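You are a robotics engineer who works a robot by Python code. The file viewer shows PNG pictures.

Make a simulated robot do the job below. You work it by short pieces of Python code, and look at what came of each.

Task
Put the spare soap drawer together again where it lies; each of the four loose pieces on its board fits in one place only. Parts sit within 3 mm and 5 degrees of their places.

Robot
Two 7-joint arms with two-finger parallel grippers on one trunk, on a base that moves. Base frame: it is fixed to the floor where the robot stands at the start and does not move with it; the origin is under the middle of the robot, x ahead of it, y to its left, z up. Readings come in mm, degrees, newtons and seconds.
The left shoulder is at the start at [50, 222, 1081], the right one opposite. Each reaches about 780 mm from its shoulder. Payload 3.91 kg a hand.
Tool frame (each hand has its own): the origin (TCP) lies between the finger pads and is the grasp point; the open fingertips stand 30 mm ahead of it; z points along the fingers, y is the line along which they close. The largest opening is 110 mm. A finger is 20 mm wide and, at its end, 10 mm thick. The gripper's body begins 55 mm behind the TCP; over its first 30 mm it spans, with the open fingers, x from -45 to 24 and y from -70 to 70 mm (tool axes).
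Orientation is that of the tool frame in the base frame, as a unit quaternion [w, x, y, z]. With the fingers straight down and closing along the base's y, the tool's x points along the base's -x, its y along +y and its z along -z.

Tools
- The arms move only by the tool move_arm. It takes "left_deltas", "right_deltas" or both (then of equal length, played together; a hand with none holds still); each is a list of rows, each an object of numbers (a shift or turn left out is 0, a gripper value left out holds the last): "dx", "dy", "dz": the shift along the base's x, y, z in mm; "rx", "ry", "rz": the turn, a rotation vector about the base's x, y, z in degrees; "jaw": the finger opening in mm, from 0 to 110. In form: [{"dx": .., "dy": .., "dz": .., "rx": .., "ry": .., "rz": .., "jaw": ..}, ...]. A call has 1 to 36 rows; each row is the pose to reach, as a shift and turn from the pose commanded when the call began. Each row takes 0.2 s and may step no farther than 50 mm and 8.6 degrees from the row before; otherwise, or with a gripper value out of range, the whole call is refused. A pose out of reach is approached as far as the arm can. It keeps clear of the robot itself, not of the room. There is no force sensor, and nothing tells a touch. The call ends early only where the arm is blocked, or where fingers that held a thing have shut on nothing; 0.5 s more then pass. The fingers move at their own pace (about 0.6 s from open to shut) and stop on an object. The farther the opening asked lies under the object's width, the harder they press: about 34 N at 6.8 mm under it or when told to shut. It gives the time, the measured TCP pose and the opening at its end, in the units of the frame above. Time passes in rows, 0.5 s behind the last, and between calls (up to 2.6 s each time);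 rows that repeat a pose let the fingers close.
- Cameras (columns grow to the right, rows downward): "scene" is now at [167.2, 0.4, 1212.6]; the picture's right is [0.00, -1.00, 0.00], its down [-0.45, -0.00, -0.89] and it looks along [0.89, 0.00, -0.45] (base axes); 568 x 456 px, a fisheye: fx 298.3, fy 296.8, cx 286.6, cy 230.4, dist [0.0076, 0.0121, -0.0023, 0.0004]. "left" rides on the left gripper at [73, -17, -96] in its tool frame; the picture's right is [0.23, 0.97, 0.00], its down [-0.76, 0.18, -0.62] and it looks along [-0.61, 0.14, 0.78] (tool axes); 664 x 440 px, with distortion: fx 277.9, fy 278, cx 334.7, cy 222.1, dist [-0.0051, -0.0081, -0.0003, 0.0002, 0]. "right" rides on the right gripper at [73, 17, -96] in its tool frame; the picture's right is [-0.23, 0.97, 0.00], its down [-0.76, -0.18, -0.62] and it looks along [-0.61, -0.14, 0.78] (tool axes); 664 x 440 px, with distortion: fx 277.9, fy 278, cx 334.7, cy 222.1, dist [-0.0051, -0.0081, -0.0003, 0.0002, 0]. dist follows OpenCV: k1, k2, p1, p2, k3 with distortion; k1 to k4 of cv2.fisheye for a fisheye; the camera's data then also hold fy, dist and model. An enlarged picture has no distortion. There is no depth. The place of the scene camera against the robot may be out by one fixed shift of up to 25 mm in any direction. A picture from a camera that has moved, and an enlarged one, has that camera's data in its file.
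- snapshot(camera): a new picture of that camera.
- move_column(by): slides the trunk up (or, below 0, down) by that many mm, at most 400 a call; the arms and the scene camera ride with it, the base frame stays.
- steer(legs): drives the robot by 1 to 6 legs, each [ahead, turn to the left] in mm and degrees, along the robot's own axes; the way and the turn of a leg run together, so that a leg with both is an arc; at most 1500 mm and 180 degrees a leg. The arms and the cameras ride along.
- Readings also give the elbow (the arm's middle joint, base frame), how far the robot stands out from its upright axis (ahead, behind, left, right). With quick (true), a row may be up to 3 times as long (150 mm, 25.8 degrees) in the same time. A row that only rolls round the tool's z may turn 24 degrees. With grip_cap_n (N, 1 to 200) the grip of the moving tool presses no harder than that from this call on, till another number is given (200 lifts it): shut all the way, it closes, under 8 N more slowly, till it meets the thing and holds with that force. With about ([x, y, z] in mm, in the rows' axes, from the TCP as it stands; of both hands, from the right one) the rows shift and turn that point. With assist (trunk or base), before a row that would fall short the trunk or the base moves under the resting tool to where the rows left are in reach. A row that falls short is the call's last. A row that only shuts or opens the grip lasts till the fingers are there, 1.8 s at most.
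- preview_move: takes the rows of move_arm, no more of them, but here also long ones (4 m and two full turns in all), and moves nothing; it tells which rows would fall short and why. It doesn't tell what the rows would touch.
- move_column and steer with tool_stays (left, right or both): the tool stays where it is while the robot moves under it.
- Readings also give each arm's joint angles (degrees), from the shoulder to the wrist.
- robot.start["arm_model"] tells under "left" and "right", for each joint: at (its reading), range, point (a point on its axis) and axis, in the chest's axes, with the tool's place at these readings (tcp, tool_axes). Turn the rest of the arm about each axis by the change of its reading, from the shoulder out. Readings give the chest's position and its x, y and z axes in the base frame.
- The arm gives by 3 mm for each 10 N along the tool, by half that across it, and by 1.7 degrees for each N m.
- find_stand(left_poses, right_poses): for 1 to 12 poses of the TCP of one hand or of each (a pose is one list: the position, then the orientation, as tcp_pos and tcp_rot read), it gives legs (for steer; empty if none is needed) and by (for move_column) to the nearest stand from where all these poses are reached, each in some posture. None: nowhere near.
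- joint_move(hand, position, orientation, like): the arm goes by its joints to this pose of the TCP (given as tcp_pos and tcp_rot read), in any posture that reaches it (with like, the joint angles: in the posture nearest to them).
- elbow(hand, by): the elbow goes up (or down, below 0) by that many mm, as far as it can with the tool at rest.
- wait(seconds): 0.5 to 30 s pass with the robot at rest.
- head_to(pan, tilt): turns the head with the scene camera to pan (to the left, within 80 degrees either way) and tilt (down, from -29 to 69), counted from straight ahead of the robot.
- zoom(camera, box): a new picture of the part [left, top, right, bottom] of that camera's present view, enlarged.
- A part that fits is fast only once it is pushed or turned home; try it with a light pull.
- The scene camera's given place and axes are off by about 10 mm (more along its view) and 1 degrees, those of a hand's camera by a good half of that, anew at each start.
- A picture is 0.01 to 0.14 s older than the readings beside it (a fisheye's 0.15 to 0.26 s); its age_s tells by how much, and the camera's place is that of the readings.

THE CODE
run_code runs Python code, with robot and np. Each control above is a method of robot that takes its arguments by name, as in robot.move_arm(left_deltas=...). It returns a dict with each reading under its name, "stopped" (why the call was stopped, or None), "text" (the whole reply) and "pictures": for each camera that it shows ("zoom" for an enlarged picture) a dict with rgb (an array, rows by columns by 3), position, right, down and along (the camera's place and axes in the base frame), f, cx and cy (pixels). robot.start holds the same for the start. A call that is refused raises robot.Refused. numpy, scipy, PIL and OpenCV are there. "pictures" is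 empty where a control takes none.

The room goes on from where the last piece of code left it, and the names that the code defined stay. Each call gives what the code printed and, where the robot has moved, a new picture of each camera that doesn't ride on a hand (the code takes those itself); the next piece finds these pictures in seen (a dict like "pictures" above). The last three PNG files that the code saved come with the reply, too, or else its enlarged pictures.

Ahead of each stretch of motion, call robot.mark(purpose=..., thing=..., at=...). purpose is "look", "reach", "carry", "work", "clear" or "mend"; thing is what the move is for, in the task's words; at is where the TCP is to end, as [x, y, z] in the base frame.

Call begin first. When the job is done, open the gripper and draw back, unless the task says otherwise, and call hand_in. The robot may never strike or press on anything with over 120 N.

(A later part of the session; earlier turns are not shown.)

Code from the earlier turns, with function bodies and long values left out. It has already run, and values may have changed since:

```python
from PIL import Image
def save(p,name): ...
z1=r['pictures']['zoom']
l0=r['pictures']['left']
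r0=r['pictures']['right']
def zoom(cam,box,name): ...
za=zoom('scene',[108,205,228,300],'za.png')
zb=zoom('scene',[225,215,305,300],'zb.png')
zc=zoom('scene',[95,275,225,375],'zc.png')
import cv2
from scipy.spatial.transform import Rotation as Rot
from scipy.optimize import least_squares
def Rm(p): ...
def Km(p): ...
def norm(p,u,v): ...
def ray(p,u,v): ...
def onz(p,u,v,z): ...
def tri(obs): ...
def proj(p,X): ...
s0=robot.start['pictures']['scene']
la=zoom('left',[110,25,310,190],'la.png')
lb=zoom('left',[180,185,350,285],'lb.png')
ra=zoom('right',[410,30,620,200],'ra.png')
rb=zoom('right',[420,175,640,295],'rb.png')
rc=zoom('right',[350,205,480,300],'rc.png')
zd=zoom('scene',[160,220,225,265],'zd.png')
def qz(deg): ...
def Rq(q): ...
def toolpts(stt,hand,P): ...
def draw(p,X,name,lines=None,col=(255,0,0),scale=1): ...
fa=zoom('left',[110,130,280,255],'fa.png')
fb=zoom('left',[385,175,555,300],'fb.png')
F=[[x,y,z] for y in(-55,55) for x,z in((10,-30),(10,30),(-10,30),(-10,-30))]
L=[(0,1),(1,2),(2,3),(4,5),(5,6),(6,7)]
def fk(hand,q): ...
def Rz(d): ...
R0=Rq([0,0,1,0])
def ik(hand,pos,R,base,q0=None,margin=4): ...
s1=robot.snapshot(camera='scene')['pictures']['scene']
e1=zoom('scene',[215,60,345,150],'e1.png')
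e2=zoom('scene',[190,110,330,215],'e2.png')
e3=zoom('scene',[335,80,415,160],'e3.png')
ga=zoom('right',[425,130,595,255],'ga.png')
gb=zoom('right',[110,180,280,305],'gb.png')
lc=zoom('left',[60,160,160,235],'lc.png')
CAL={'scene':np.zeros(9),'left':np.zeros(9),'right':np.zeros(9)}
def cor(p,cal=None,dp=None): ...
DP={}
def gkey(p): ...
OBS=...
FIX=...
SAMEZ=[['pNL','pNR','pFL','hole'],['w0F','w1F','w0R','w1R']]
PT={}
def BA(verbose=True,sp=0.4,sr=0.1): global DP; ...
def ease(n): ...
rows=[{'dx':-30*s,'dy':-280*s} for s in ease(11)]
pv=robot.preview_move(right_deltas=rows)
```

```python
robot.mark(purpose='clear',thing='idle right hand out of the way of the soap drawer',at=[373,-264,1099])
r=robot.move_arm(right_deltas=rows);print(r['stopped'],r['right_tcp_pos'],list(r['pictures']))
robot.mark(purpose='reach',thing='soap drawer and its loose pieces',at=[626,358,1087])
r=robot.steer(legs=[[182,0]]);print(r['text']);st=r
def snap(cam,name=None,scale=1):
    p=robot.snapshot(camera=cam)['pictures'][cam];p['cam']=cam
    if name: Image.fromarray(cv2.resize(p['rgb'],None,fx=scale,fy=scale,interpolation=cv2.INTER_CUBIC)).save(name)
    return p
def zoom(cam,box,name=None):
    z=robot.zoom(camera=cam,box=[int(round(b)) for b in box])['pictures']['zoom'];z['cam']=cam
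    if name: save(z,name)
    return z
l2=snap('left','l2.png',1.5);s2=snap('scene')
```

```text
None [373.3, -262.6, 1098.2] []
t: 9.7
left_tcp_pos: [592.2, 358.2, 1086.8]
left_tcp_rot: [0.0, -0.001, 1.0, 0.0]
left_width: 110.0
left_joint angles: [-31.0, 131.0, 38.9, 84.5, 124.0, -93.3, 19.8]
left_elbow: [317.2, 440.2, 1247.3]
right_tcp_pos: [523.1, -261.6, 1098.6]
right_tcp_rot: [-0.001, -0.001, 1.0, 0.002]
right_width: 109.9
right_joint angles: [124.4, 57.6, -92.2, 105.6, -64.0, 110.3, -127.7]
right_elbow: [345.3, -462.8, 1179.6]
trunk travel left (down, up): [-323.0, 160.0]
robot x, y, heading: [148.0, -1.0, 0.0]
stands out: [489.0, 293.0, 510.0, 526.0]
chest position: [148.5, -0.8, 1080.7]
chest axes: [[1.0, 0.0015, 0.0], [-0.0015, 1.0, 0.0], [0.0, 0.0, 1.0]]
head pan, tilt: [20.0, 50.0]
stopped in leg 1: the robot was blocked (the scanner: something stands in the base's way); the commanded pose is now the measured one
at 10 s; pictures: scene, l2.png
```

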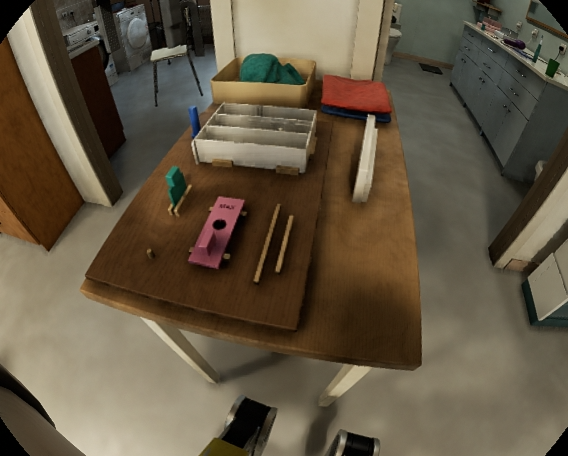

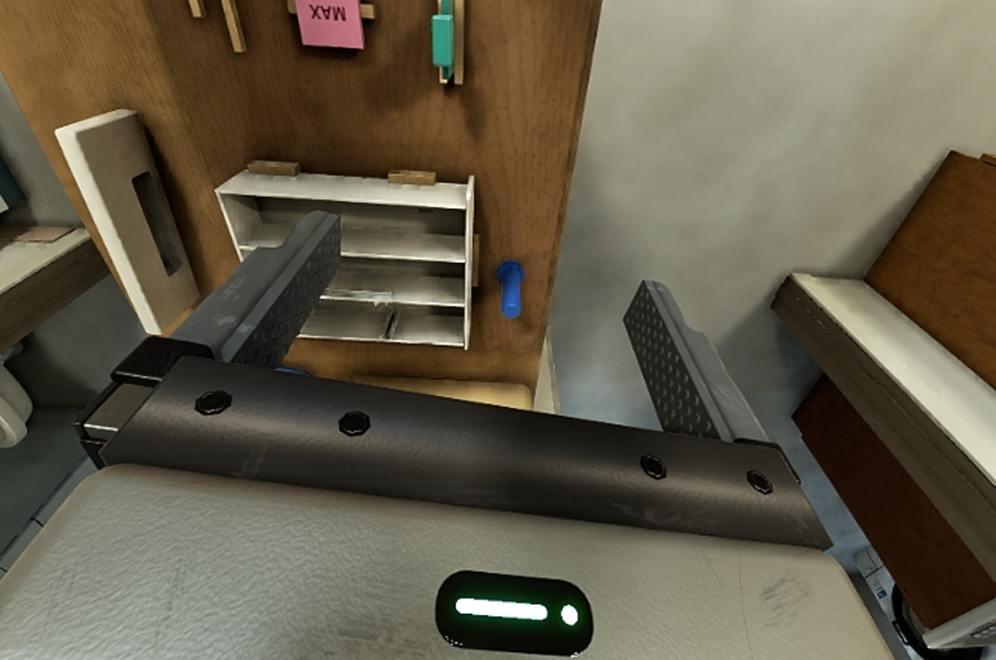

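```python
m1=zoom('left',[135,95,365,245],'m1.png')
m2=zoom('left',[215,160,325,235],'m2.png')
m3=zoom('left',[20,60,200,235],'m3.png')
m4=zoom('left',[290,155,400,228])
m5=zoom('left',[180,0,330,80])
n1=zoom('scene',[180,80,330,190])
n2=zoom('scene',[140,155,300,290])
n3=zoom('scene',[320,108,420,208])
```

```text
at 10 s; pictures: m1.png, m2.png, m3.png
```

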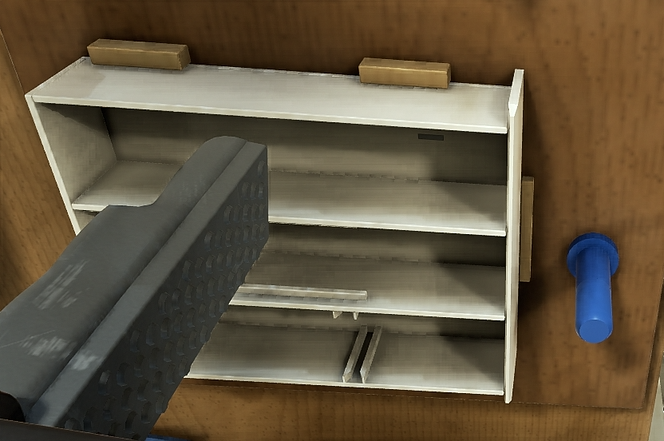

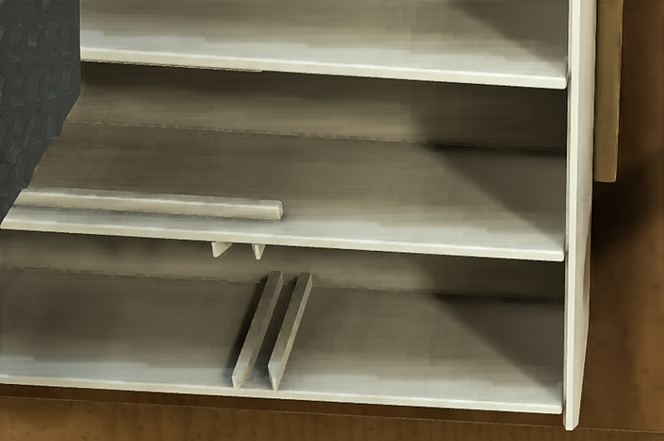

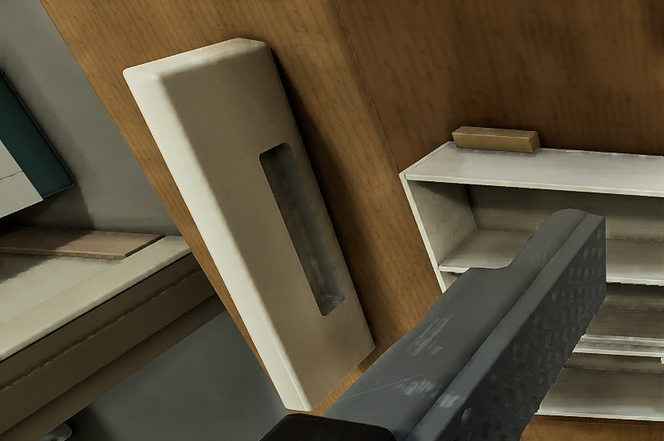

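```python
save(n1,'n1.png');save(n2,'n2.png');save(n3,'n3.png')
```

```text
at 10 s; pictures: n1.png, n2.png, n3.png
```

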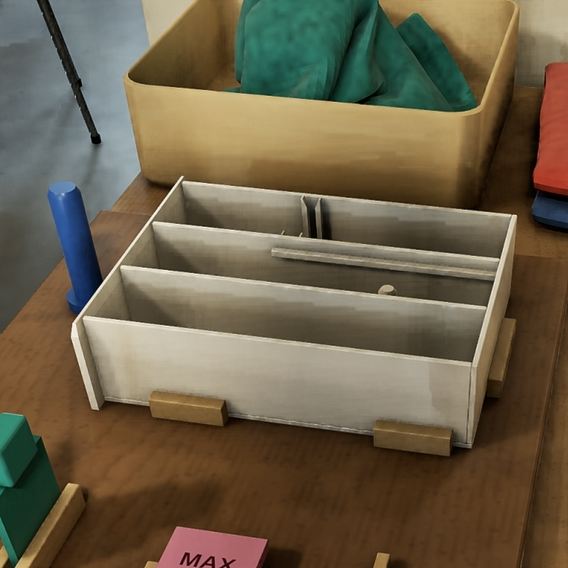

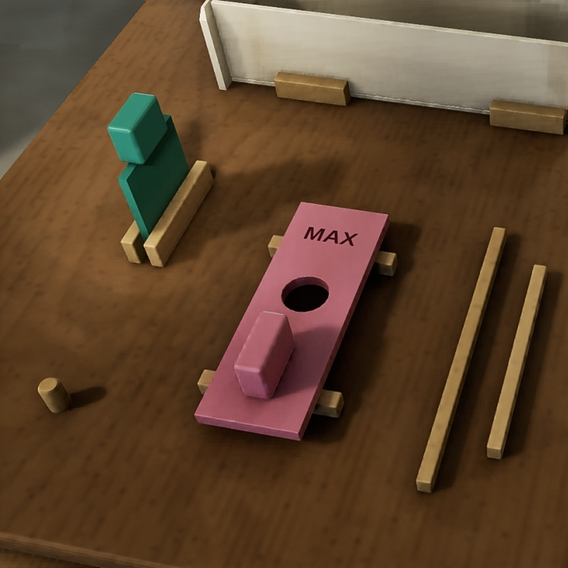

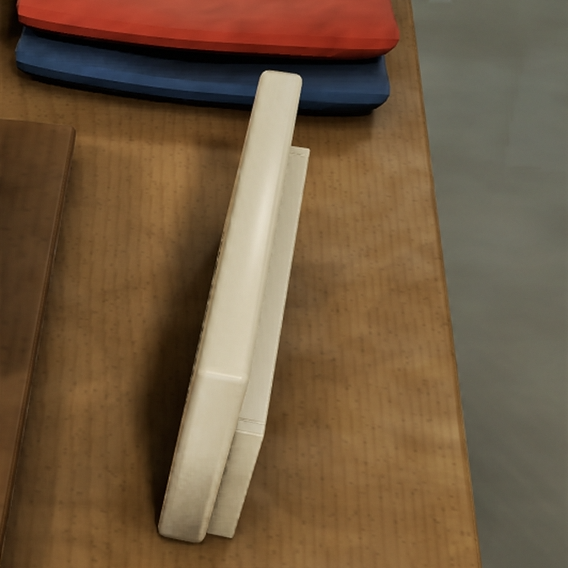

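```python
save(m4,'m4.png');save(m5,'m5.png');n4=zoom('scene',[148,160,210,222],'n4.png')
```

```text
at 10 s; pictures: m4.png, m5.png, n4.png
```

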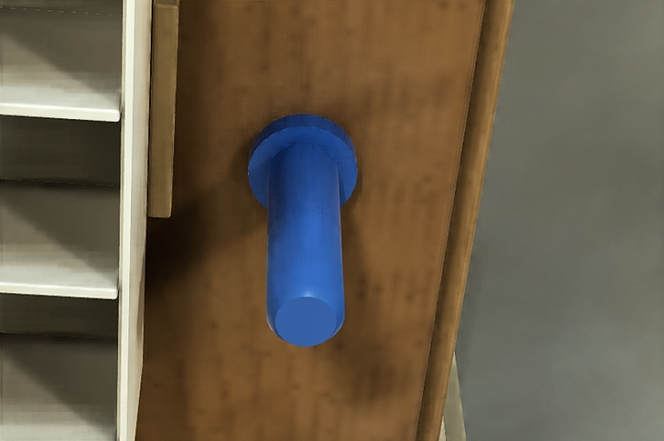

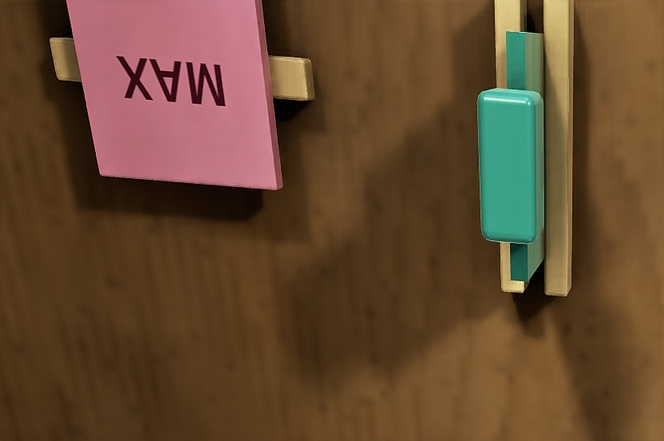

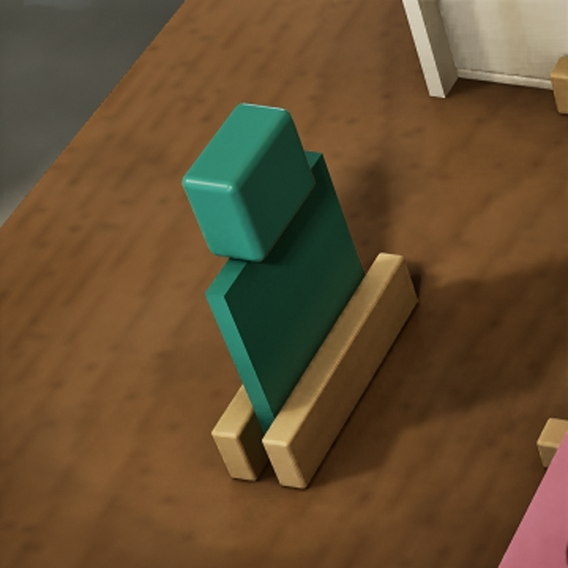

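```python
def add(n,*o): OBS.setdefault(n,[]).extend(o)
add('w0F',(n1,85,318),(m1,506,130));add('w1F',(n1,121,267),(m2,566,83));add('w2F',(n1,153,223),(m2,564,255),(za,175,233),(e1,150,220))
add('w3F',(n1,183,182),(m2,562,409),(za,201,194),(e1,174,184))
add('w0R',(n1,472,364),(m1,33,98));add('w1R',(n1,487,308),(m1,77,207));add('stem',(n1,386,289));add('btop',(n1,61,187),(m4,306,321))
add('pFL',(n2,301,202),(m5,277,189));add('pFR',(n2,389,214),(m5,99,175),(zc,392,177),(e2,369,246))
add('pNL',(n2,195,415));add('pNR',(n2,299,433));add('peg',(n2,49,387));add('st',(n2,425,483));add('hole',(n2,305,294))
add('tNL',(n4,206,294),(m5,524,32));add('tNR',(n4,224,296),(m5,507,32));add('tFR',(n4,323,154),(m5,511,280))
add('ribFL',(n1,302,196),(m2,276,389),(zd,119,201));add('ribFR',(n1,320,198),(m2,235,387),(zd,150,199))
SAMEZ=[['pNL','pNR','pFL','pFR','hole'],['w0F','w1F','w2F','w3F','w0R','w1R'],['tNL','tNR','tFR']]
BA()
poses=[[729,401,885]+qz(9),[742,217,885]+qz(9),[742,217,970]+qz(9),[480,215,855]+qz(9),[735,255,890]+qz(-81),[550,312,880]+qz(9),[780,285,885]+qz(9),[780,285,970]+qz(9),[750,65,880]+qz(3),[715,365,970]+qz(9)]
print(robot.find_stand(left_poses=poses)['text'])
```

```text
scene [  0.91   3.63   8.17  -0.13   0.04  -0.51   1.6    2.29 -14.81] +- [5.21 3.89 3.53 0.17 0.15 0.13]
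left [ 3.8   2.1  -9.75  0.02 -0.15  0.04 -0.   -0.   -0.  ] +- [0.8  0.73 0.61 0.25 0.25 0.15]
right [-4.08 -3.34  3.79 -0.39  0.44 -0.12  0.    0.   -0.  ] +- [0.53 0.61 0.54 0.22 0.17 0.14]
pNL [442.06 230.98 825.96] +- [0.99 0.85 1.76] [1.  2.6 0.4 0.8 0.8]
pNR [449.13 188.2  826.05] +- [1.01 0.79 1.76] [1.  1.  1.  0.2 0.8]
pFL [564.09 250.81 826.04] +- [1.33 0.81 1.76] [0.9 0.6 1.6 1.6 0.4 0.1]
peg [433.41 293.72 825.07] +- [1.02 0.9  1.77] [0.2 0.1 0.7 0.4 0.5]
st [450.22 136.19 818.95] +- [1.09 0.8  1.93] [1.4 0.6 0.2 0.2 0.9]
hole [513.73 221.   826.07] +- [1.17 0.82 1.76] [0.7 1.8 0.9 1.2 0.7]
w0F [650.62 343.99 861.09] +- [1.54 1.07 1.82] [0.8 0.3 0.9 1.8 0.8 0.8]
w1F [699.06 352.2  861.04] +- [1.76 1.14 1.83] [0.7 0.3 0.3 0.3 0.2]
w0R [682.07 149.84 861.12] +- [1.69 0.81 1.82] [1.7 1.  1.2 1.6 0.4 1. ]
w1R [730.96 158.58 860.94] +- [1.93 0.86 1.83] [0.  0.7 0.3 1.6 1.3 3.1]
stem [739.16 215.91 855.  ] +- [3.98 1.63 2.79] [1.1 1.5 1.2 0.8]
btop [729.72 401.91 881.27] +- [2.04 1.42 1.98] [1.  1.4 0.4 1.8 0.6]
tcorner [414.48 -89.32 797.54] +- [2.4  1.84 4.51] [0.5 0.3 0.4]
bcorner [409.67  68.94 816.74] +- [2.14 1.27 4.19] [0.5 0.2 0.5]
w2F [746.15 359.79 861.05] +- [2.06 1.27 1.84] [0.2 0.8 1.7 0.4]
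w3F [795.06 367.71 861.07] +- [2.44 1.4  1.85] [0.6 1.1 1.  1.2]
pFR [571.11 208.15 826.13] +- [1.38 0.8  1.76] [0.4 0.6 0.6 0.9]
tNL [519.78 309.59 859.01] +- [1.12 0.77 1.6 ] [0.4 0.2]
tNR [520.6  306.04 858.98] +- [1.12 0.76 1.6 ] [0.2 0.1]
tFR [565.19 313.14 858.89] +- [1.2  0.81 1.61] [0.7 0.4]
ribFL [804.68 294.08 861.27] +- [2.41 1.17 2.  ] [0.5 0.8 1. ]
ribFR [806.03 283.75 861.58] +- [2.42 1.15 2.  ] [0.5 1.3 1.9]
fix [0.5 2.1 0.5 1.7 0.9 1.8 1.4 2.8] rms 1.0592762320430429
legs: [[0.0, -90.0], [-75.0, 0.0], [0.0, 60.0]]
by: 100.0
at 10 s; pictures: scene
```

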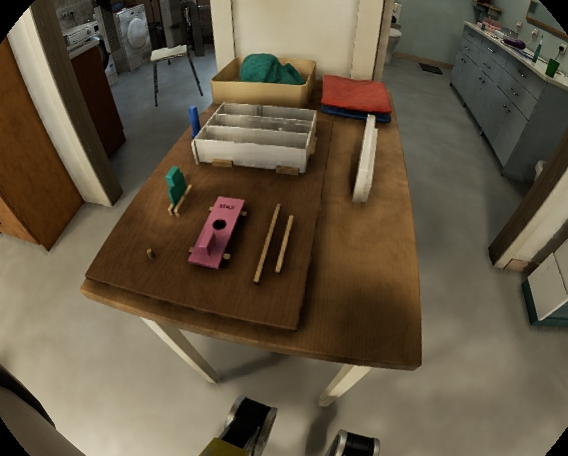

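```python
robot.mark(purpose='reach',thing='soap drawer and its loose pieces',at=[648,276,1087])
r=robot.steer(legs=[[0,-10]]);print(r['text']);st=r
l3=snap('left','l3.png',1.5);s3=snap('scene')
```

```text
t: 10.8
left_tcp_pos: [648.3, 277.7, 1085.5]
left_tcp_rot: [0.0, 0.084, 0.996, 0.0]
left_width: 110.0
left_joint angles: [-31.0, 131.0, 38.8, 84.5, 124.0, -93.4, 19.8]
left_elbow: [388.5, 403.8, 1248.4]
right_tcp_pos: [471.5, -320.7, 1098.9]
right_tcp_rot: [0.0, 0.086, 0.996, 0.001]
right_width: 109.9
right_joint angles: [124.4, 57.7, -92.2, 105.6, -64.0, 110.3, -127.7]
right_elbow: [262.1, -488.8, 1178.0]
trunk travel left (down, up): [-323.0, 160.0]
robot x, y, heading: [144.5, 1.2, -9.7]
stands out: [489.0, 293.0, 510.0, 526.0]
chest position: [148.6, -0.4, 1080.7]
chest axes: [[0.9854, -0.1701, 0.0], [0.1701, 0.9854, -0.0004], [0.0001, 0.0004, 1.0]]
head pan, tilt: [20.0, 50.0]
at 11 s; pictures: scene, l3.png
```

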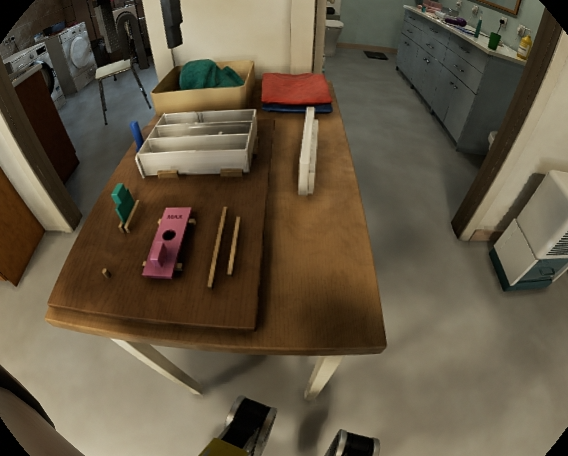

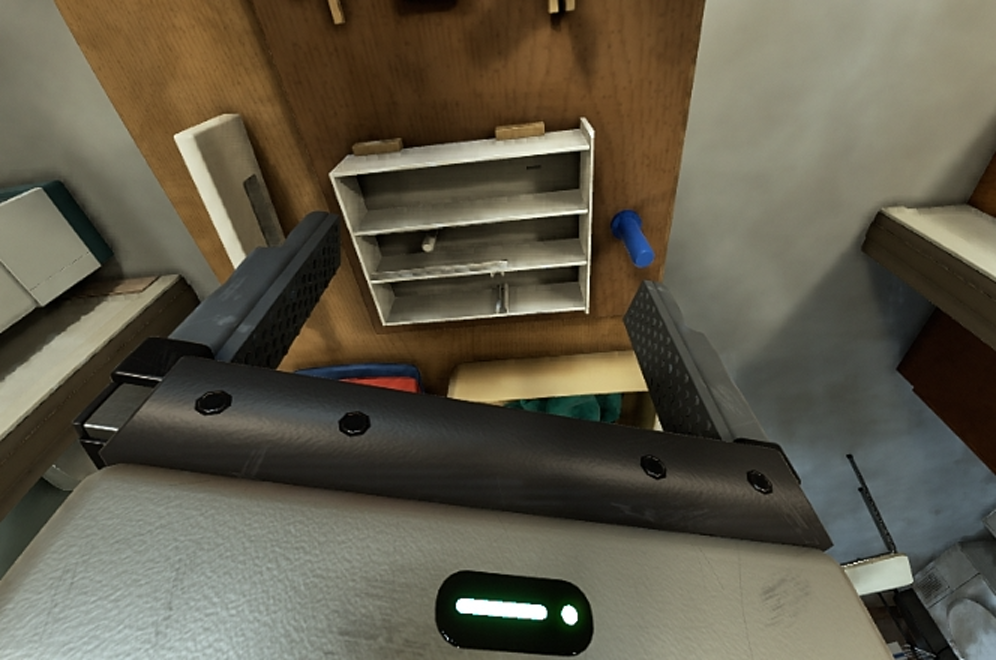

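```python
o1=zoom('left',[205,70,445,228],'o1.png')
o2=zoom('left',[230,135,355,220],'o2.png')
o3=zoom('left',[320,130,445,215],'o3.png')
o4=zoom('left',[90,65,240,185])
```

```text
at 11 s; pictures: o1.png, o2.png, o3.png
```

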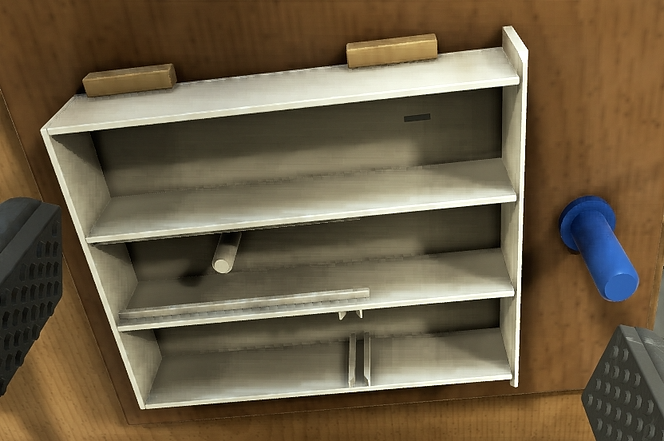

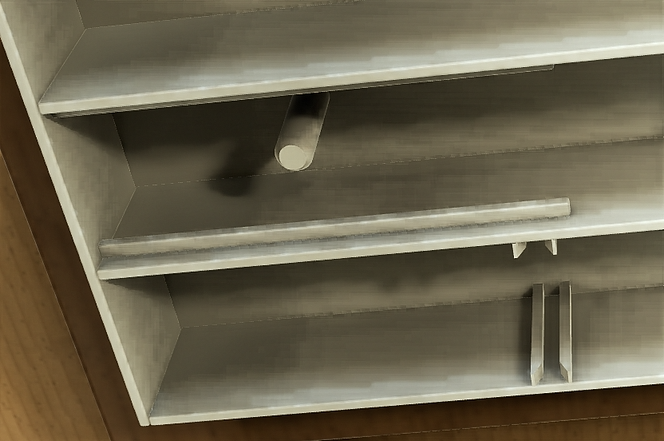

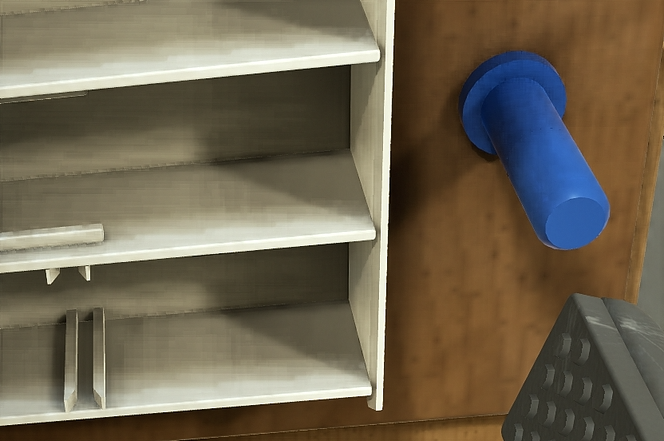

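```python
add('w0F',(o1,519,82));add('w1F',(o3,380,56));add('w2F',(o3,375,235));add('w3F',(o3,371,391))
add('w0R',(o1,49,132));add('w1R',(o2,41,108));add('w2R',(o2,99,275),(n1,501,259),(zd,482,242));add('w3R',(o2,150,421),(n1,511,215),(zd,492,175))
add('stem',(o2,293,157));add('btop',(o3,574,223))
add('ribFL',(o3,104,408));add('ribFR',(o3,66,411))
add('ribNL',(o3,89,280),(m2,258,259),(n1,282,231));add('ribNR',(o3,49,283),(m2,216,257),(n1,301,233))
add('ledgeE',(o3,104,231),(m2,281,205),(n1,272,252),(zd,76,292))
SAMEZ[1]=['w0F','w1F','w2F','w3F','w0R','w1R','w2R','w3R']
BA()
base=(148.6,-0.4,-9.8,1080.7)
seq=[([729,402,1000],9),([729,402,885],9),([739,216,1000],9),([739,216,890],9),([478,215,950],9),([478,215,855],9),([733,255,890],-81),([545,311,885],9),([783,285,990],9),([783,285,890],9),([750,65,880],3),([750,65,1000],3),([720,370,1000],9),([720,370,880],9)]
for q in (list(st['left_joint angles']),[100,20,-70,80,100,-90,20]):
  for p,a in seq:
    q,e,er=ik('left',p,Rz(a)@R0,base,q,margin=4);print('  ',p,a,q.round(0),round(e,1),round(er,1))
```

```text
scene [  0.85   3.71   8.34  -0.15  -0.04  -0.51   2.36   1.91 -13.89] +- [5.18 3.86 3.49 0.15 0.14 0.12]
left [ 4.36  1.98 -9.75 -0.02 -0.32 -0.08  0.    0.   -0.  ] +- [0.66 0.67 0.6  0.23 0.2  0.13]
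right [-4.27 -3.46  3.78 -0.44  0.51 -0.1  -0.    0.    0.  ] +- [0.51 0.57 0.53 0.2  0.16 0.13]
pNL [442.18 230.9  827.15] +- [0.83 0.8  1.38] [1.  2.6 0.2 0.8 0.9]
pNR [449.26 188.17 827.24] +- [0.85 0.75 1.38] [1.1 1.1 1.2 0.2 0.9]
pFL [564.01 250.77 827.24] +- [1.07 0.74 1.37] [0.9 0.8 1.5 1.7 0.5 0.1]
peg [433.5  293.55 826.27] +- [0.87 0.84 1.43] [0.1 0.2 0.9 0.4 0.6]
st [450.35 136.22 820.17] +- [0.92 0.77 1.58] [1.3 0.5 0.1 0.2 0.8]
hole [513.72 220.97 827.27] +- [0.97 0.76 1.38] [0.7 1.9 0.8 1.2 0.6]
w0F [650.1  343.81 862.42] +- [1.17 0.88 1.34] [0.6 0.3 1.  2.  0.9 0.8 0.5]
w1F [698.36 351.98 862.39] +- [1.31 0.94 1.35] [0.6 0.4 0.4 0.4 0.5 0.4]
w0R [681.65 150.04 862.4 ] +- [1.26 0.74 1.34] [2.  0.8 0.9 1.5 0.2 0.8 0.7]
w1R [730.13 158.63 862.32] +- [1.4  0.77 1.34] [0.1 0.7 0.1 1.3 1.2 3.5 0.6]
stem [744.31 218.11 852.85] +- [1.51 0.81 1.42] [0.8 2.4 0.7 1.2 0.3]
btop [728.52 401.32 882.83] +- [1.49 1.14 1.48] [1.1 0.8 0.5 1.6 1.2 0.8]
tcorner [414.78 -88.85 798.75] +- [2.36 1.78 4.4 ] [0.5 0.5 0.4]
bcorner [409.83  69.05 818.04] +- [2.09 1.24 4.06] [0.5 0.2 0.5]
w2F [745.42 359.55 862.39] +- [1.54 1.04 1.36] [0.2 0.8 1.5 0.4 0.3]
w3F [794.   367.43 862.42] +- [1.82 1.16 1.37] [0.7 0.7 0.9 1.2 0.4]
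pFR [571.04 208.17 827.32] +- [1.11 0.75 1.38] [0.5 0.7 0.7 0.8]
tNL [519.8  309.5  860.21] +- [0.92 0.7  1.25] [0.4 0.2]
tNR [520.62 305.96 860.18] +- [0.92 0.7  1.25] [0.2 0.1]
tFR [565.08 313.03 860.1 ] +- [0.97 0.72 1.26] [0.6 0.3]
ribFL [804.07 293.99 862.51] +- [1.84 0.98 1.53] [0.7 0.7 1.7 0.7]
ribFR [805.55 283.58 862.76] +- [1.85 0.97 1.55] [0.4 0.8 2.9 1.2]
w2R [777.42 166.28 862.43] +- [1.61 0.87 1.35] [0.3 2.1 1. ]
w3R [825.95 174.05 862.37] +- [1.86 0.94 1.36] [0.5 0.6 0.7]
ribNL [762.7  287.15 863.45] +- [1.65 0.89 1.62] [0.2 0.6 1.3]
ribNR [764.77 276.88 862.91] +- [1.64 0.88 1.6 ] [0.6 0.7 0.6]
ledgeE [752.18 290.14 855.63] +- [1.58 0.91 1.51] [1.4 3.2 0.9 3.1]
fix [0.4 2.6 0.7 2.3 1.  2.  1.5 2.7] rms 1.1412001172623998
   [729, 402, 1000] 9 [-52. 131.  35.  54. 123. -87.  11.] 0.0 0.0
   [729, 402, 885] 9 [-62. 129.  32.  59. 125. -71.  12.] 0.0 0.0
   [739, 216, 1000] 9 [-58. 143.  52.  65. 120. -86.  37.] 0.0 0.0
   [739, 216, 890] 9 [-62. 143.  39.  73. 123. -67.  38.] 8.3 0.9
   [478, 215, 950] 9 [-31. 109.  40. 138. 107. -84.  76.] 0.0 0.0
   [478, 215, 855] 9 [-46. 111.  33. 139.  88. -69.  81.] 0.0 0.0
   [733, 255, 890] -81 [-62. 140.  38.  71. 123. -68. -56.] 0.0 0.0
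   [545, 311, 885] 9 [-47.  95.  44. 120.  91. -86.  53.] 0.0 0.0
   [783, 285, 990] 9 [-62. 143.  48.  50. 122. -86.  22.] 9.9 1.2
   [783, 285, 890] 9 [-62. 143.  30.  61. 132. -66.  23.] 22.6 2.5
   [750, 65, 880] 3 [-62. 143.  50.  89. 113. -61.  53.] 81.1 8.7
   [750, 65, 1000] 3 [-62. 143.  67.  81. 112. -80.  52.] 64.4 7.7
   [720, 370, 1000] 9 [-60. 124.  60.  62. 107. -94.  22.] 0.0 0.0
   [720, 370, 880] 9 [-62. 127.  37.  67. 118. -71.  20.] 0.0 0.0
   [729, 402, 1000] 9 [ 100.   57.  -82.   54.   85. -106.   16.] 0.0 0.0
   [729, 402, 885] 9 [ 86.  60. -84.  59.  87. -91.  18.] 0.0 0.0
   [739, 216, 1000] 9 [  98.   42.  -82.   65.   90. -105.   42.] 0.0 0.0
   [739, 216, 890] 9 [ 87.  45. -85.  70.  87. -92.  44.] 0.0 0.0
   [478, 215, 950] 9 [ 94.  77. -80. 138. 101. -99.  80.] 0.0 0.0
   [478, 215, 855] 9 [ 81.  78. -90. 139.  83. -86.  80.] 0.0 0.0
   [733, 255, 890] -81 [ 88.  50. -87.  71.  88. -91. -50.] 0.0 0.0
   [545, 311, 885] 9 [ 87.  87. -88. 121.  89. -89.  53.] 0.0 0.0
   [783, 285, 990] 9 [ 100.   38.  -88.   42.   89. -101.   23.] 0.0 0.0
   [783, 285, 890] 9 [ 89.  41. -89.  47.  89. -90.  25.] 0.0 0.0
   [750, 65, 880] 3 [ 88.  22. -89.  57.  88. -90.  48.] 0.0 0.0
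   [750, 65, 1000] 3 [ 100.   19.  -86.   51.   93. -102.   45.] 0.0 0.0
   [720, 370, 1000] 9 [ 102.   58.  -87.   62.   89. -105.   23.] 0.0 0.0
   [720, 370, 880] 9 [ 88.  61. -90.  67.  90. -89.  25.] 0.0 0.0
at 11 s; pictures: none, as the robot has not moved
```

```python
qa=np.array(st['left_joint angles'])
for like in ([100,57,-82,54,85,-106,16],[125,52,-110,54,110,-95,16],[135,50,-130,54,120,-90,14]):
    qb,e,er=ik('left',[722,400,1010],Rz(9.2)@R0,base,like)
    print(qb,e)
    for s in np.linspace(0,1,9):
        p,R,PP=fk('left',qa+(qb-qa)*s); print('   ',(Rz(base[2])@p+[base[0],base[1],base[3]]).round(0),R[:,2].round(2),(Rz(base[2])@PP[3]+[base[0],base[1],base[3]]).round(0))
print('tub',tri([(cor(n1),125,75),(cor(za),124,110)]), onz(cor(n1),150,180,798),onz(cor(n1),460,205,798))
```

```text
[ 100.61   57.7   -81.93   56.15   85.13 -107.3    17.12] 0.0005989868725673063
    [ 647.  277. 1086.] [-0.  0. -1.] [ 390.  403. 1248.]
    [ 630.  390. 1107.] [ 0.09  0.   -1.  ] [ 336.  445. 1235.]
    [ 600.  477. 1090.] [ 0.14 -0.05 -0.99] [ 298.  477. 1199.]
    [ 580.  524. 1044.] [ 0.16 -0.13 -0.98] [ 283.  496. 1151.]
    [582. 533. 989.] [ 0.15 -0.23 -0.96] [ 293.  502. 1104.]
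    [607. 510. 948.] [ 0.1  -0.29 -0.95] [ 324.  495. 1070.]
    [646. 471. 934.] [ 0.04 -0.29 -0.96] [ 368.  476. 1059.]
    [687. 430. 955.] [-0.   -0.19 -0.98] [ 413.  450. 1075.]
    [ 722.  400. 1010.] [-0. -0. -1.] [ 446.  418. 1116.]
[ 119.12   55.98 -117.19   56.15  104.5   -96.77   16.21] 0.0007372661786721493
    [ 647.  277. 1086.] [-0.  0. -1.] [ 390.  403. 1248.]
    [ 626.  397. 1100.] [ 0.09 -0.03 -1.  ] [ 330.  447. 1235.]
    [ 593.  482. 1070.] [ 0.14 -0.12 -0.98] [ 290.  480. 1195.]
    [ 576.  518. 1010.] [ 0.17 -0.25 -0.95] [ 277.  499. 1143.]
    [585. 508. 949.] [ 0.15 -0.37 -0.92] [ 294.  502. 1095.]
    [616. 470. 910.] [ 0.09 -0.43 -0.9 ] [ 332.  492. 1068.]
    [656. 427. 906.] [ 0.01 -0.39 -0.92] [ 379.  471. 1071.]
    [694. 400. 939.] [-0.02 -0.25 -0.97] [ 419.  445. 1104.]
    [ 722.  400. 1010.] [-0. -0. -1.] [ 436.  416. 1161.]
[ 127.71   52.22 -136.22   56.15  116.3   -90.69   13.94] 0.00042514627761557853
    [ 647.  277. 1086.] [-0.  0. -1.] [ 390.  403. 1248.]
    [ 623.  401. 1094.] [ 0.08 -0.06 -0.99] [ 327.  450. 1233.]
    [ 590.  482. 1053.] [ 0.14 -0.18 -0.97] [ 287.  483. 1189.]
    [576. 508. 985.] [ 0.17 -0.34 -0.93] [ 277.  501. 1133.]
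    [590. 485. 921.] [ 0.14 -0.47 -0.87] [ 300.  501. 1086.]
    [623. 437. 885.] [ 0.06 -0.52 -0.85] [ 344.  488. 1064.]
    [662. 393. 887.] [-0.02 -0.46 -0.89] [ 392.  464. 1076.]
    [698. 377. 927.] [-0.05 -0.28 -0.96] [ 427.  435. 1121.]
    [ 722.  400. 1010.] [ 0. -0. -1.] [ 434.  406. 1188.]
tub (array([909.64, 474.29, 866.86]), array([0.34, 0.34])) [904.52 467.11 798.  ] [950.46 243.65 798.  ]
at 11 s; pictures: none, as the robot has not moved
```

```python
YAW=9.2
robot.mark(purpose='reach',thing='blue siphon cap',at=[728.5,401.3,888])
try:
    r=robot.joint_move(hand='left',position=[722,400.3,1010],orientation=qz(YAW),like=[105,57,-90,56,89,-104,17]);print(r['text']);st=r
    l4=snap('left','l4.png',1.5)
except robot.Refused as ex: print('refused',ex)
```

```text
t: 15.7
left_tcp_pos: [722.4, 400.8, 1011.2]
left_tcp_rot: [-0.002, -0.08, 0.997, -0.001]
left_width: 110.0
left_joint angles: [102.2, 57.6, -84.7, 55.7, 86.7, -106.8, 16.9]
left_elbow: [445.1, 418.2, 1123.6]
right_tcp_pos: [472.9, -322.1, 1098.4]
right_tcp_rot: [0.0, 0.086, 0.996, 0.001]
right_width: 109.9
right_joint angles: [124.7, 57.6, -92.5, 105.5, -63.9, 110.3, -127.8]
right_elbow: [263.4, -488.9, 1179.4]
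trunk travel left (down, up): [-323.0, 160.0]
robot x, y, heading: [144.5, 1.1, -9.7]
stands out: [545.0, 293.0, 562.0, 526.0]
chest position: [148.5, -0.8, 1079.4]
chest axes: [[0.9854, -0.1703, 0.0], [0.1703, 0.9854, 0.0001], [0.0, -0.0001, 1.0]]
head pan, tilt: [20.0, 50.0]
at 16 s; pictures: scene, l4.png
```

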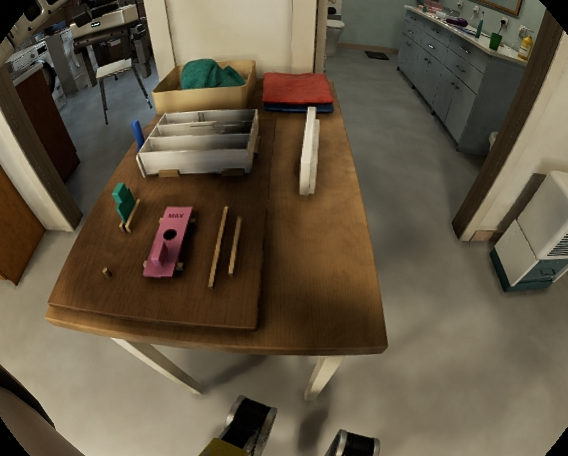

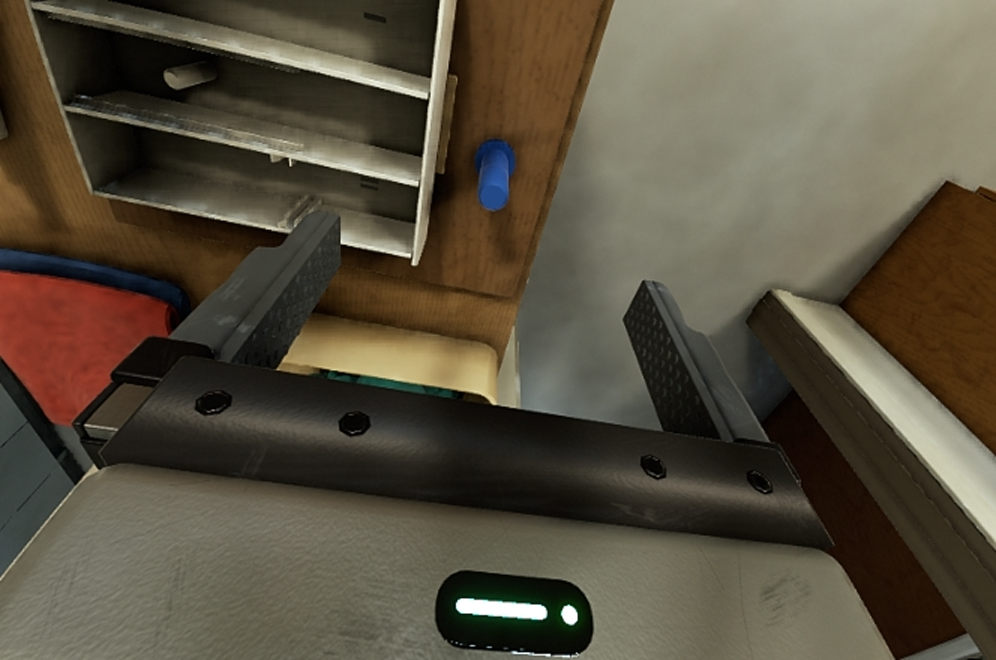

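```python
p1=zoom('left',[225,50,405,185],'p1.png')
p2=zoom('left',[15,0,215,140],'p2.png')
p3=zoom('scene',[125,95,270,190],'p3.png')
for n in ('btop','w1F','w2F','w3F'): print(n,proj(cor(p1),PT[n]))
for n in ('stem','w1R','w2R','w3R','ribNL','ribNR'): print(n,proj(cor(p2),PT[n]))
```

```text
btop [[378.16 257.72]]
w1F [[238.71  40.75]]
w2F [[218.26 230.8 ]]
w3F [[201.71 386.15]]
stem [[350.91 173.82]]
w1R [[49.69  7.01]]
w2R [[132.49 224.84]]
w3R [[198.13 396.74]]
ribNL [[587.9  346.14]]
ribNR [[552.42 338.76]]
at 16 s; pictures: p1.png, p2.png, p3.png
```

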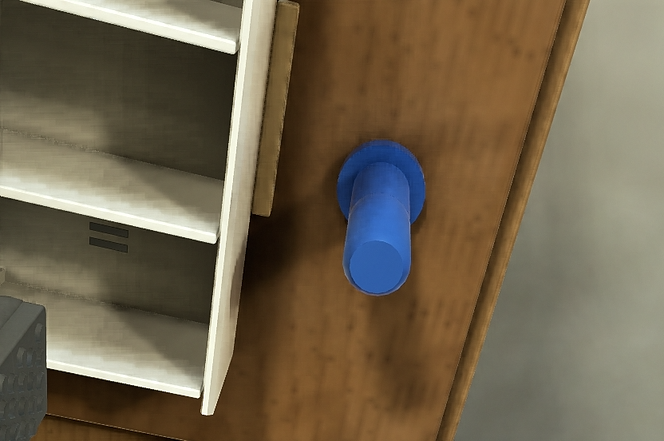

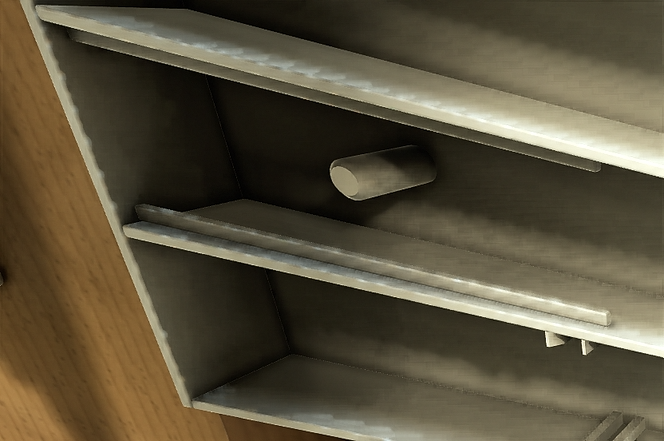

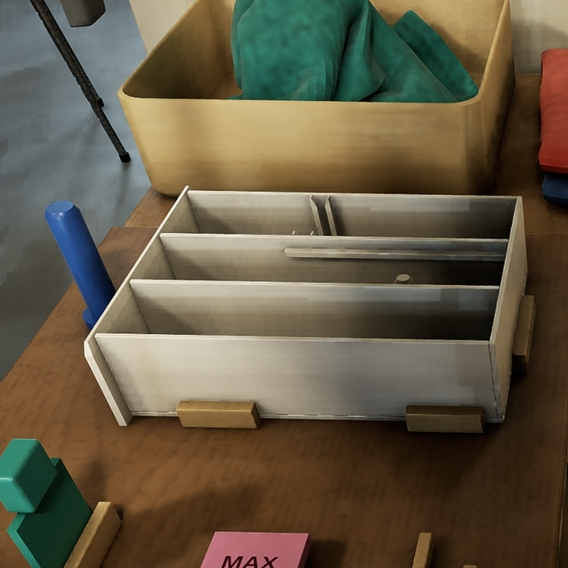

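```python
add('btop',(p1,376,266),(p3,59,207));add('w1F',(p1,236,50),(p3,131,281));add('w2F',(p1,216,239),(p3,160,235));add('w3F',(p1,200,394),(p3,188,191));add('w0F',(p3,95,336))
add('stem',(p2,344,181),(p3,403,278));add('w1R',(p2,38,12),(p3,499,288));add('w2R',(p2,124,231),(p3,508,240));add('w3R',(p2,193,403),(p3,517,197));add('w0R',(p3,490,342))
add('ribNL',(p2,584,354));add('ribNR',(p2,547,346))
BA(sp=0.6,sr=0.15)
def circ(c,r,n=24): 
    a=np.linspace(0,2*np.pi,n,endpoint=False); return np.c_[c[0]+r*np.cos(a),c[1]+r*np.sin(a),np.full(n,c[2])]
def overlay(p,polys,name,scale=1,col=(255,0,0)):
    im=p['rgb'].copy()
    if scale!=1: im=cv2.resize(im,None,fx=scale,fy=scale,interpolation=cv2.INTER_CUBIC)
    q=cor(p)
    for P in polys:
        uv=(proj(q,P)+0.5)*scale-0.5
        cv2.polylines(im,[np.round(uv*16).astype(np.int32)],True,col,1,cv2.LINE_AA,4)
    if name: Image.fromarray(im).save(name)
    return im
b=PT['btop']
cs=[circ(b,6.5),circ(b-[0,0,2.5],9),circ(b-[0,0,67],14),circ(b-[0,0,72],14)]
overlay(p1,cs,'a.png');overlay(o3,cs,'b.png');overlay(za,cs,'c.png')
```

```text
scene [ -0.03   2.56   7.24  -0.06   0.02  -0.44   2.43   1.64 -15.99] +- [4.61 3.54 3.47 0.14 0.14 0.13]
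left [ 3.66  0.95 -9.92 -0.4  -0.11  0.04  0.   -0.    0.  ] +- [0.56 0.61 0.6  0.2  0.17 0.14]
right [-4.14 -3.6   3.8  -0.5   0.46 -0.05 -0.    0.    0.  ] +- [0.6  0.64 0.54 0.23 0.2  0.15]
pNL [443.33 231.76 826.54] +- [0.75 0.76 1.33] [1.  2.5 0.2 0.7 0.9]
pNR [450.41 188.98 826.61] +- [0.78 0.74 1.33] [1.2 1.1 1.3 0.3 0.8]
pFL [565.65 251.62 826.62] +- [0.89 0.63 1.32] [0.9 1.1 1.4 1.5 0.5 0.2]
peg [434.6  294.36 825.93] +- [0.77 0.81 1.42] [0.1 0.1 0.8 0.6 0.7]
st [451.63 137.02 819.15] +- [0.85 0.77 1.5 ] [1.3 0.6 0.4 0.4 0.9]
hole [515.08 221.77 826.65] +- [0.85 0.7  1.33] [0.7 1.8 0.8 1.1 0.6]
w0F [651.83 344.69 862.19] +- [0.94 0.7  1.3 ] [0.6 0.2 1.  2.2 0.9 0.9 0.2 1.3]
w1F [700.54 352.91 862.12] +- [1.03 0.7  1.3 ] [0.7 0.1 0.3 0.3 0.4 0.6 0.6 0.8]
w0R [683.35 150.48 862.12] +- [1.09 0.66 1.29] [2.3 0.6 0.8 1.4 0.1 1.1 0.8 0.3]
w1R [731.91 158.94 862.13] +- [1.22 0.68 1.29] [0.1 0.7 0.2 1.3 1.2 4.1 0.3 0.6 0.4]
stem [746.46 218.58 852.63] +- [1.24 0.67 1.33] [0.7 2.4 0.7 1.3 0.2 0.8 0.5]
btop [730.72 402.39 882.79] +- [1.15 0.85 1.38] [1.3 0.9 0.3 1.5 1.3 0.8 0.2 0.1]
tcorner [415.51 -88.6  797.77] +- [2.38 1.85 4.4 ] [0.5 0.4 0.4]
bcorner [410.71  69.62 817.27] +- [2.1  1.3  4.05] [0.5 0.2 0.5]
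w2F [747.88 360.57 862.14] +- [1.21 0.77 1.31] [0.3 0.7 1.6 0.4 0.3 0.4 0.3]
w3F [796.97 368.57 862.18] +- [1.43 0.86 1.32] [0.6 0.5 0.8 1.1 0.5 0.7 0.9]
pFR [572.7  209.   826.68] +- [0.93 0.65 1.32] [0.4 0.6 0.6 0.8]
tNL [521.13 310.28 859.95] +- [0.78 0.63 1.24] [0.3 0.2]
tNR [521.96 306.74 859.91] +- [0.78 0.63 1.24] [0.1 0. ]
tFR [566.5  313.8  859.86] +- [0.8  0.62 1.24] [0.5 0.3]
ribFL [806.8  294.69 862.36] +- [1.52 0.77 1.47] [0.8 0.9 2.  0.8]
ribFR [808.26 284.22 862.61] +- [1.54 0.77 1.49] [0.5 1.  3.2 1.3]
w2R [779.49 166.57 862.23] +- [1.35 0.76 1.31] [0.1 2.2 1.1 0.3 0.3]
w3R [828.41 174.39 862.11] +- [1.54 0.82 1.31] [0.2 0.7 0.7 1.3 0.5]
ribNL [765.16 287.79 863.2 ] +- [1.29 0.69 1.44] [0.2 0.5 1.4 0.4]
ribNR [766.98 277.44 863.01] +- [1.29 0.69 1.43] [0.7 0.9 0.9 0.9]
ledgeE [754.5  290.84 855.43] +- [1.3  0.71 1.45] [1.3 3.2 0.9 3. ]
fix [1.  2.  0.6 1.3 1.3 2.  1.2 2.9] rms 1.101798743844736
at 16 s; pictures: a.png, b.png, c.png
```

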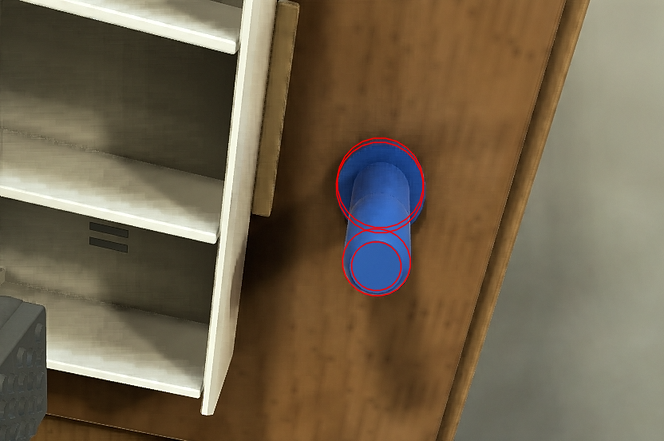

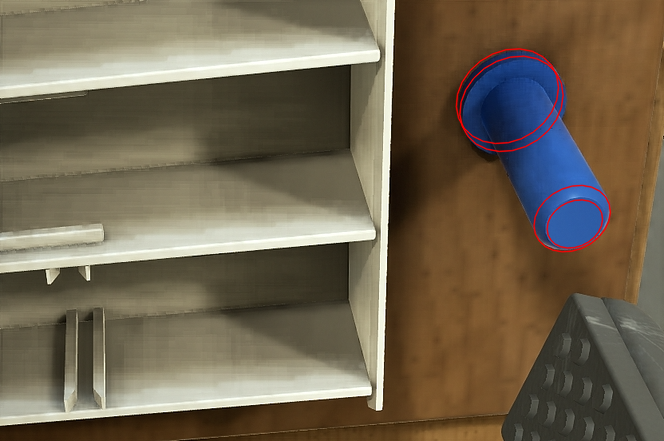

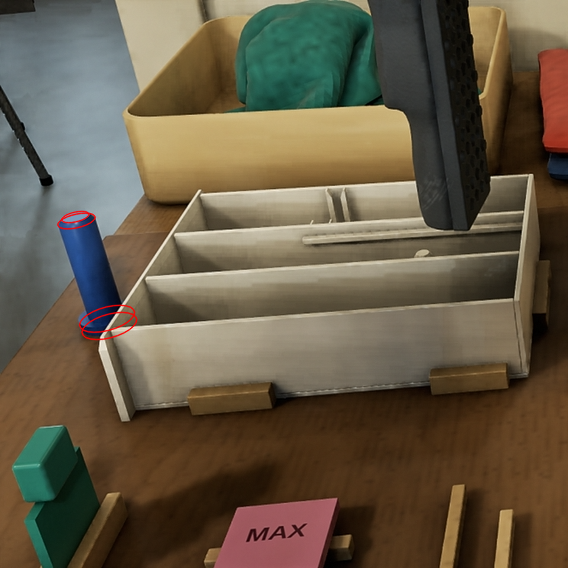

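```python
CMD={'p':np.array([722,400.3,1010.]),'R':Rz(YAW)@R0,'jaw':110.}
def mkrows(poses):
    rows=[]
    for p,R,j in poses:
        d=np.array(p)-CMD['p'];rv=np.degrees(Rot.from_matrix(R@CMD['R'].T).as_rotvec())
        row=dict(dx=float(d[0]),dy=float(d[1]),dz=float(d[2]),rx=float(rv[0]),ry=float(rv[1]),rz=float(rv[2]))
        if j is not None: row['jaw']=float(j)
        rows.append(row)
    return rows
LOG=[]
def play(poses,**kw):
    global st
    r=robot.move_arm(left_deltas=mkrows(poses),**kw);st=r
    CMD['p']=np.array(poses[-1][0],float);CMD['R']=poses[-1][1]
    for _,_,j in poses:
        if j is not None: CMD['jaw']=j
    Rme=Rq(r['left_tcp_rot'])
    print('t',r['t'],'cmd',CMD['p'],'meas',r['left_tcp_pos'],'err',np.array(r['left_tcp_pos'])-CMD['p'],'rot err',np.degrees(Rot.from_matrix(Rme@CMD['R'].T).as_rotvec()),'w',r['left_width'],'q',r['left_joint angles'],'chest',r['chest position'])
    if r['stopped']:
        print('STOPPED',r['stopped'],r['text'].splitlines()[-1])
        if 'measured one' in r['text']: CMD['p']=np.array(r['left_tcp_pos'],float);CMD['R']=Rme
    LOG.append((CMD['p'].copy(),r));return r
def line(p,R=None,jaw=None,n=6,p0=None,Rs=None,lin=False):
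    p0=CMD['p'] if p0 is None else np.array(p0,float);Rs=CMD['R'] if Rs is None else Rs
    R=Rs if R is None else R;rv=Rot.from_matrix(R@Rs.T).as_rotvec()
    S=np.arange(1,n+1)/n if lin else ease(n)
    return [(p0+(np.array(p,float)-p0)*s,Rot.from_rotvec(rv*s).as_matrix()@Rs,jaw) for s in S]
robot.mark(purpose='reach',thing='blue siphon cap',at=[730.7,402.4,885])
r=play(line([730.5,402.2,925],jaw=44,n=6))
q1=zoom('left',[235,110,415,250],'q1.png')
q2=zoom('scene',[100,75,190,165],'q2.png')
def fing(stt,hand='left'):
    w=stt[hand+'_width']/2
    return [toolpts(stt,hand,[[10,y,-20],[10,y,30],[-10,y,30],[-10,y,-20]]) for y in (-w,w)]
overlay(q1,cs[:1]+fing(st),'q1.png');overlay(q2,cs[:1]+fing(st),'q2.png');stq=st
```

```text
t 17.4 cmd [730.5 402.2 925. ] meas [730.3, 403.7, 924.9] err [-0.2  1.5 -0.1] rot err [-0.13  0.22 -0.02] w 43.8 q [91.3, 59.2, -84.2, 57.5, 87.0, -96.3, 17.1] chest [148.5, -0.8, 1079.4]
at 17 s; pictures: scene, q1.png, q2.png
```

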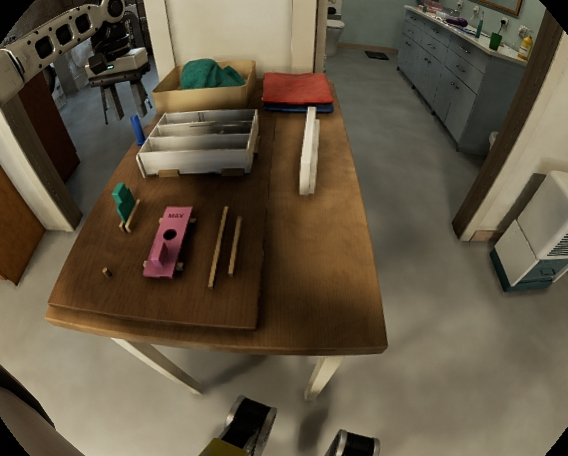

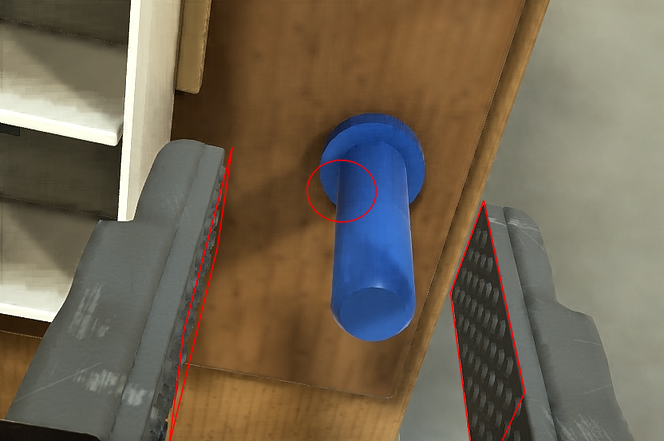

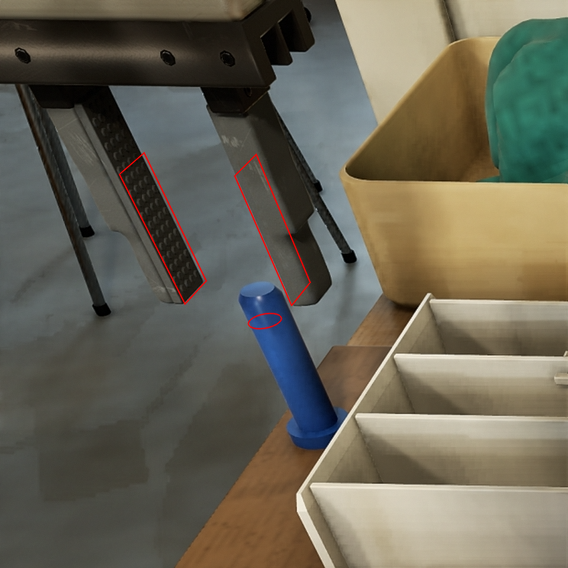

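```python
def cross(X,s=1.0): 
    X=np.array(X);return np.array([X+[s,0,0],X-[s,0,0],X,X+[0,s,0],X-[0,s,0],X])
allc=lambda: [cross(PT[n],1.5) for n in PT]
q3=zoom('scene',[90,90,330,300]);l5=snap('left')
overlay(q3,allc(),'a.png',scale=1.6);overlay(l5,[cross(PT[n],1.5) for n in PT if PT[n][0]>640],'b.png',scale=1.6);overlay(q2,allc(),'c.png')
print(tri([(cor(q1),373,314),(cor(q2),257,289)]),onz(cor(q1),373,314,882.8),onz(cor(q2),257,289,882.8))
```

```text
(array([753.57, 418.73, 884.02]), array([0.39, 0.39])) [754.75 418.88 882.8 ] [755.25 420.71 882.8 ]
at 17 s; pictures: a.png, b.png, c.png
```

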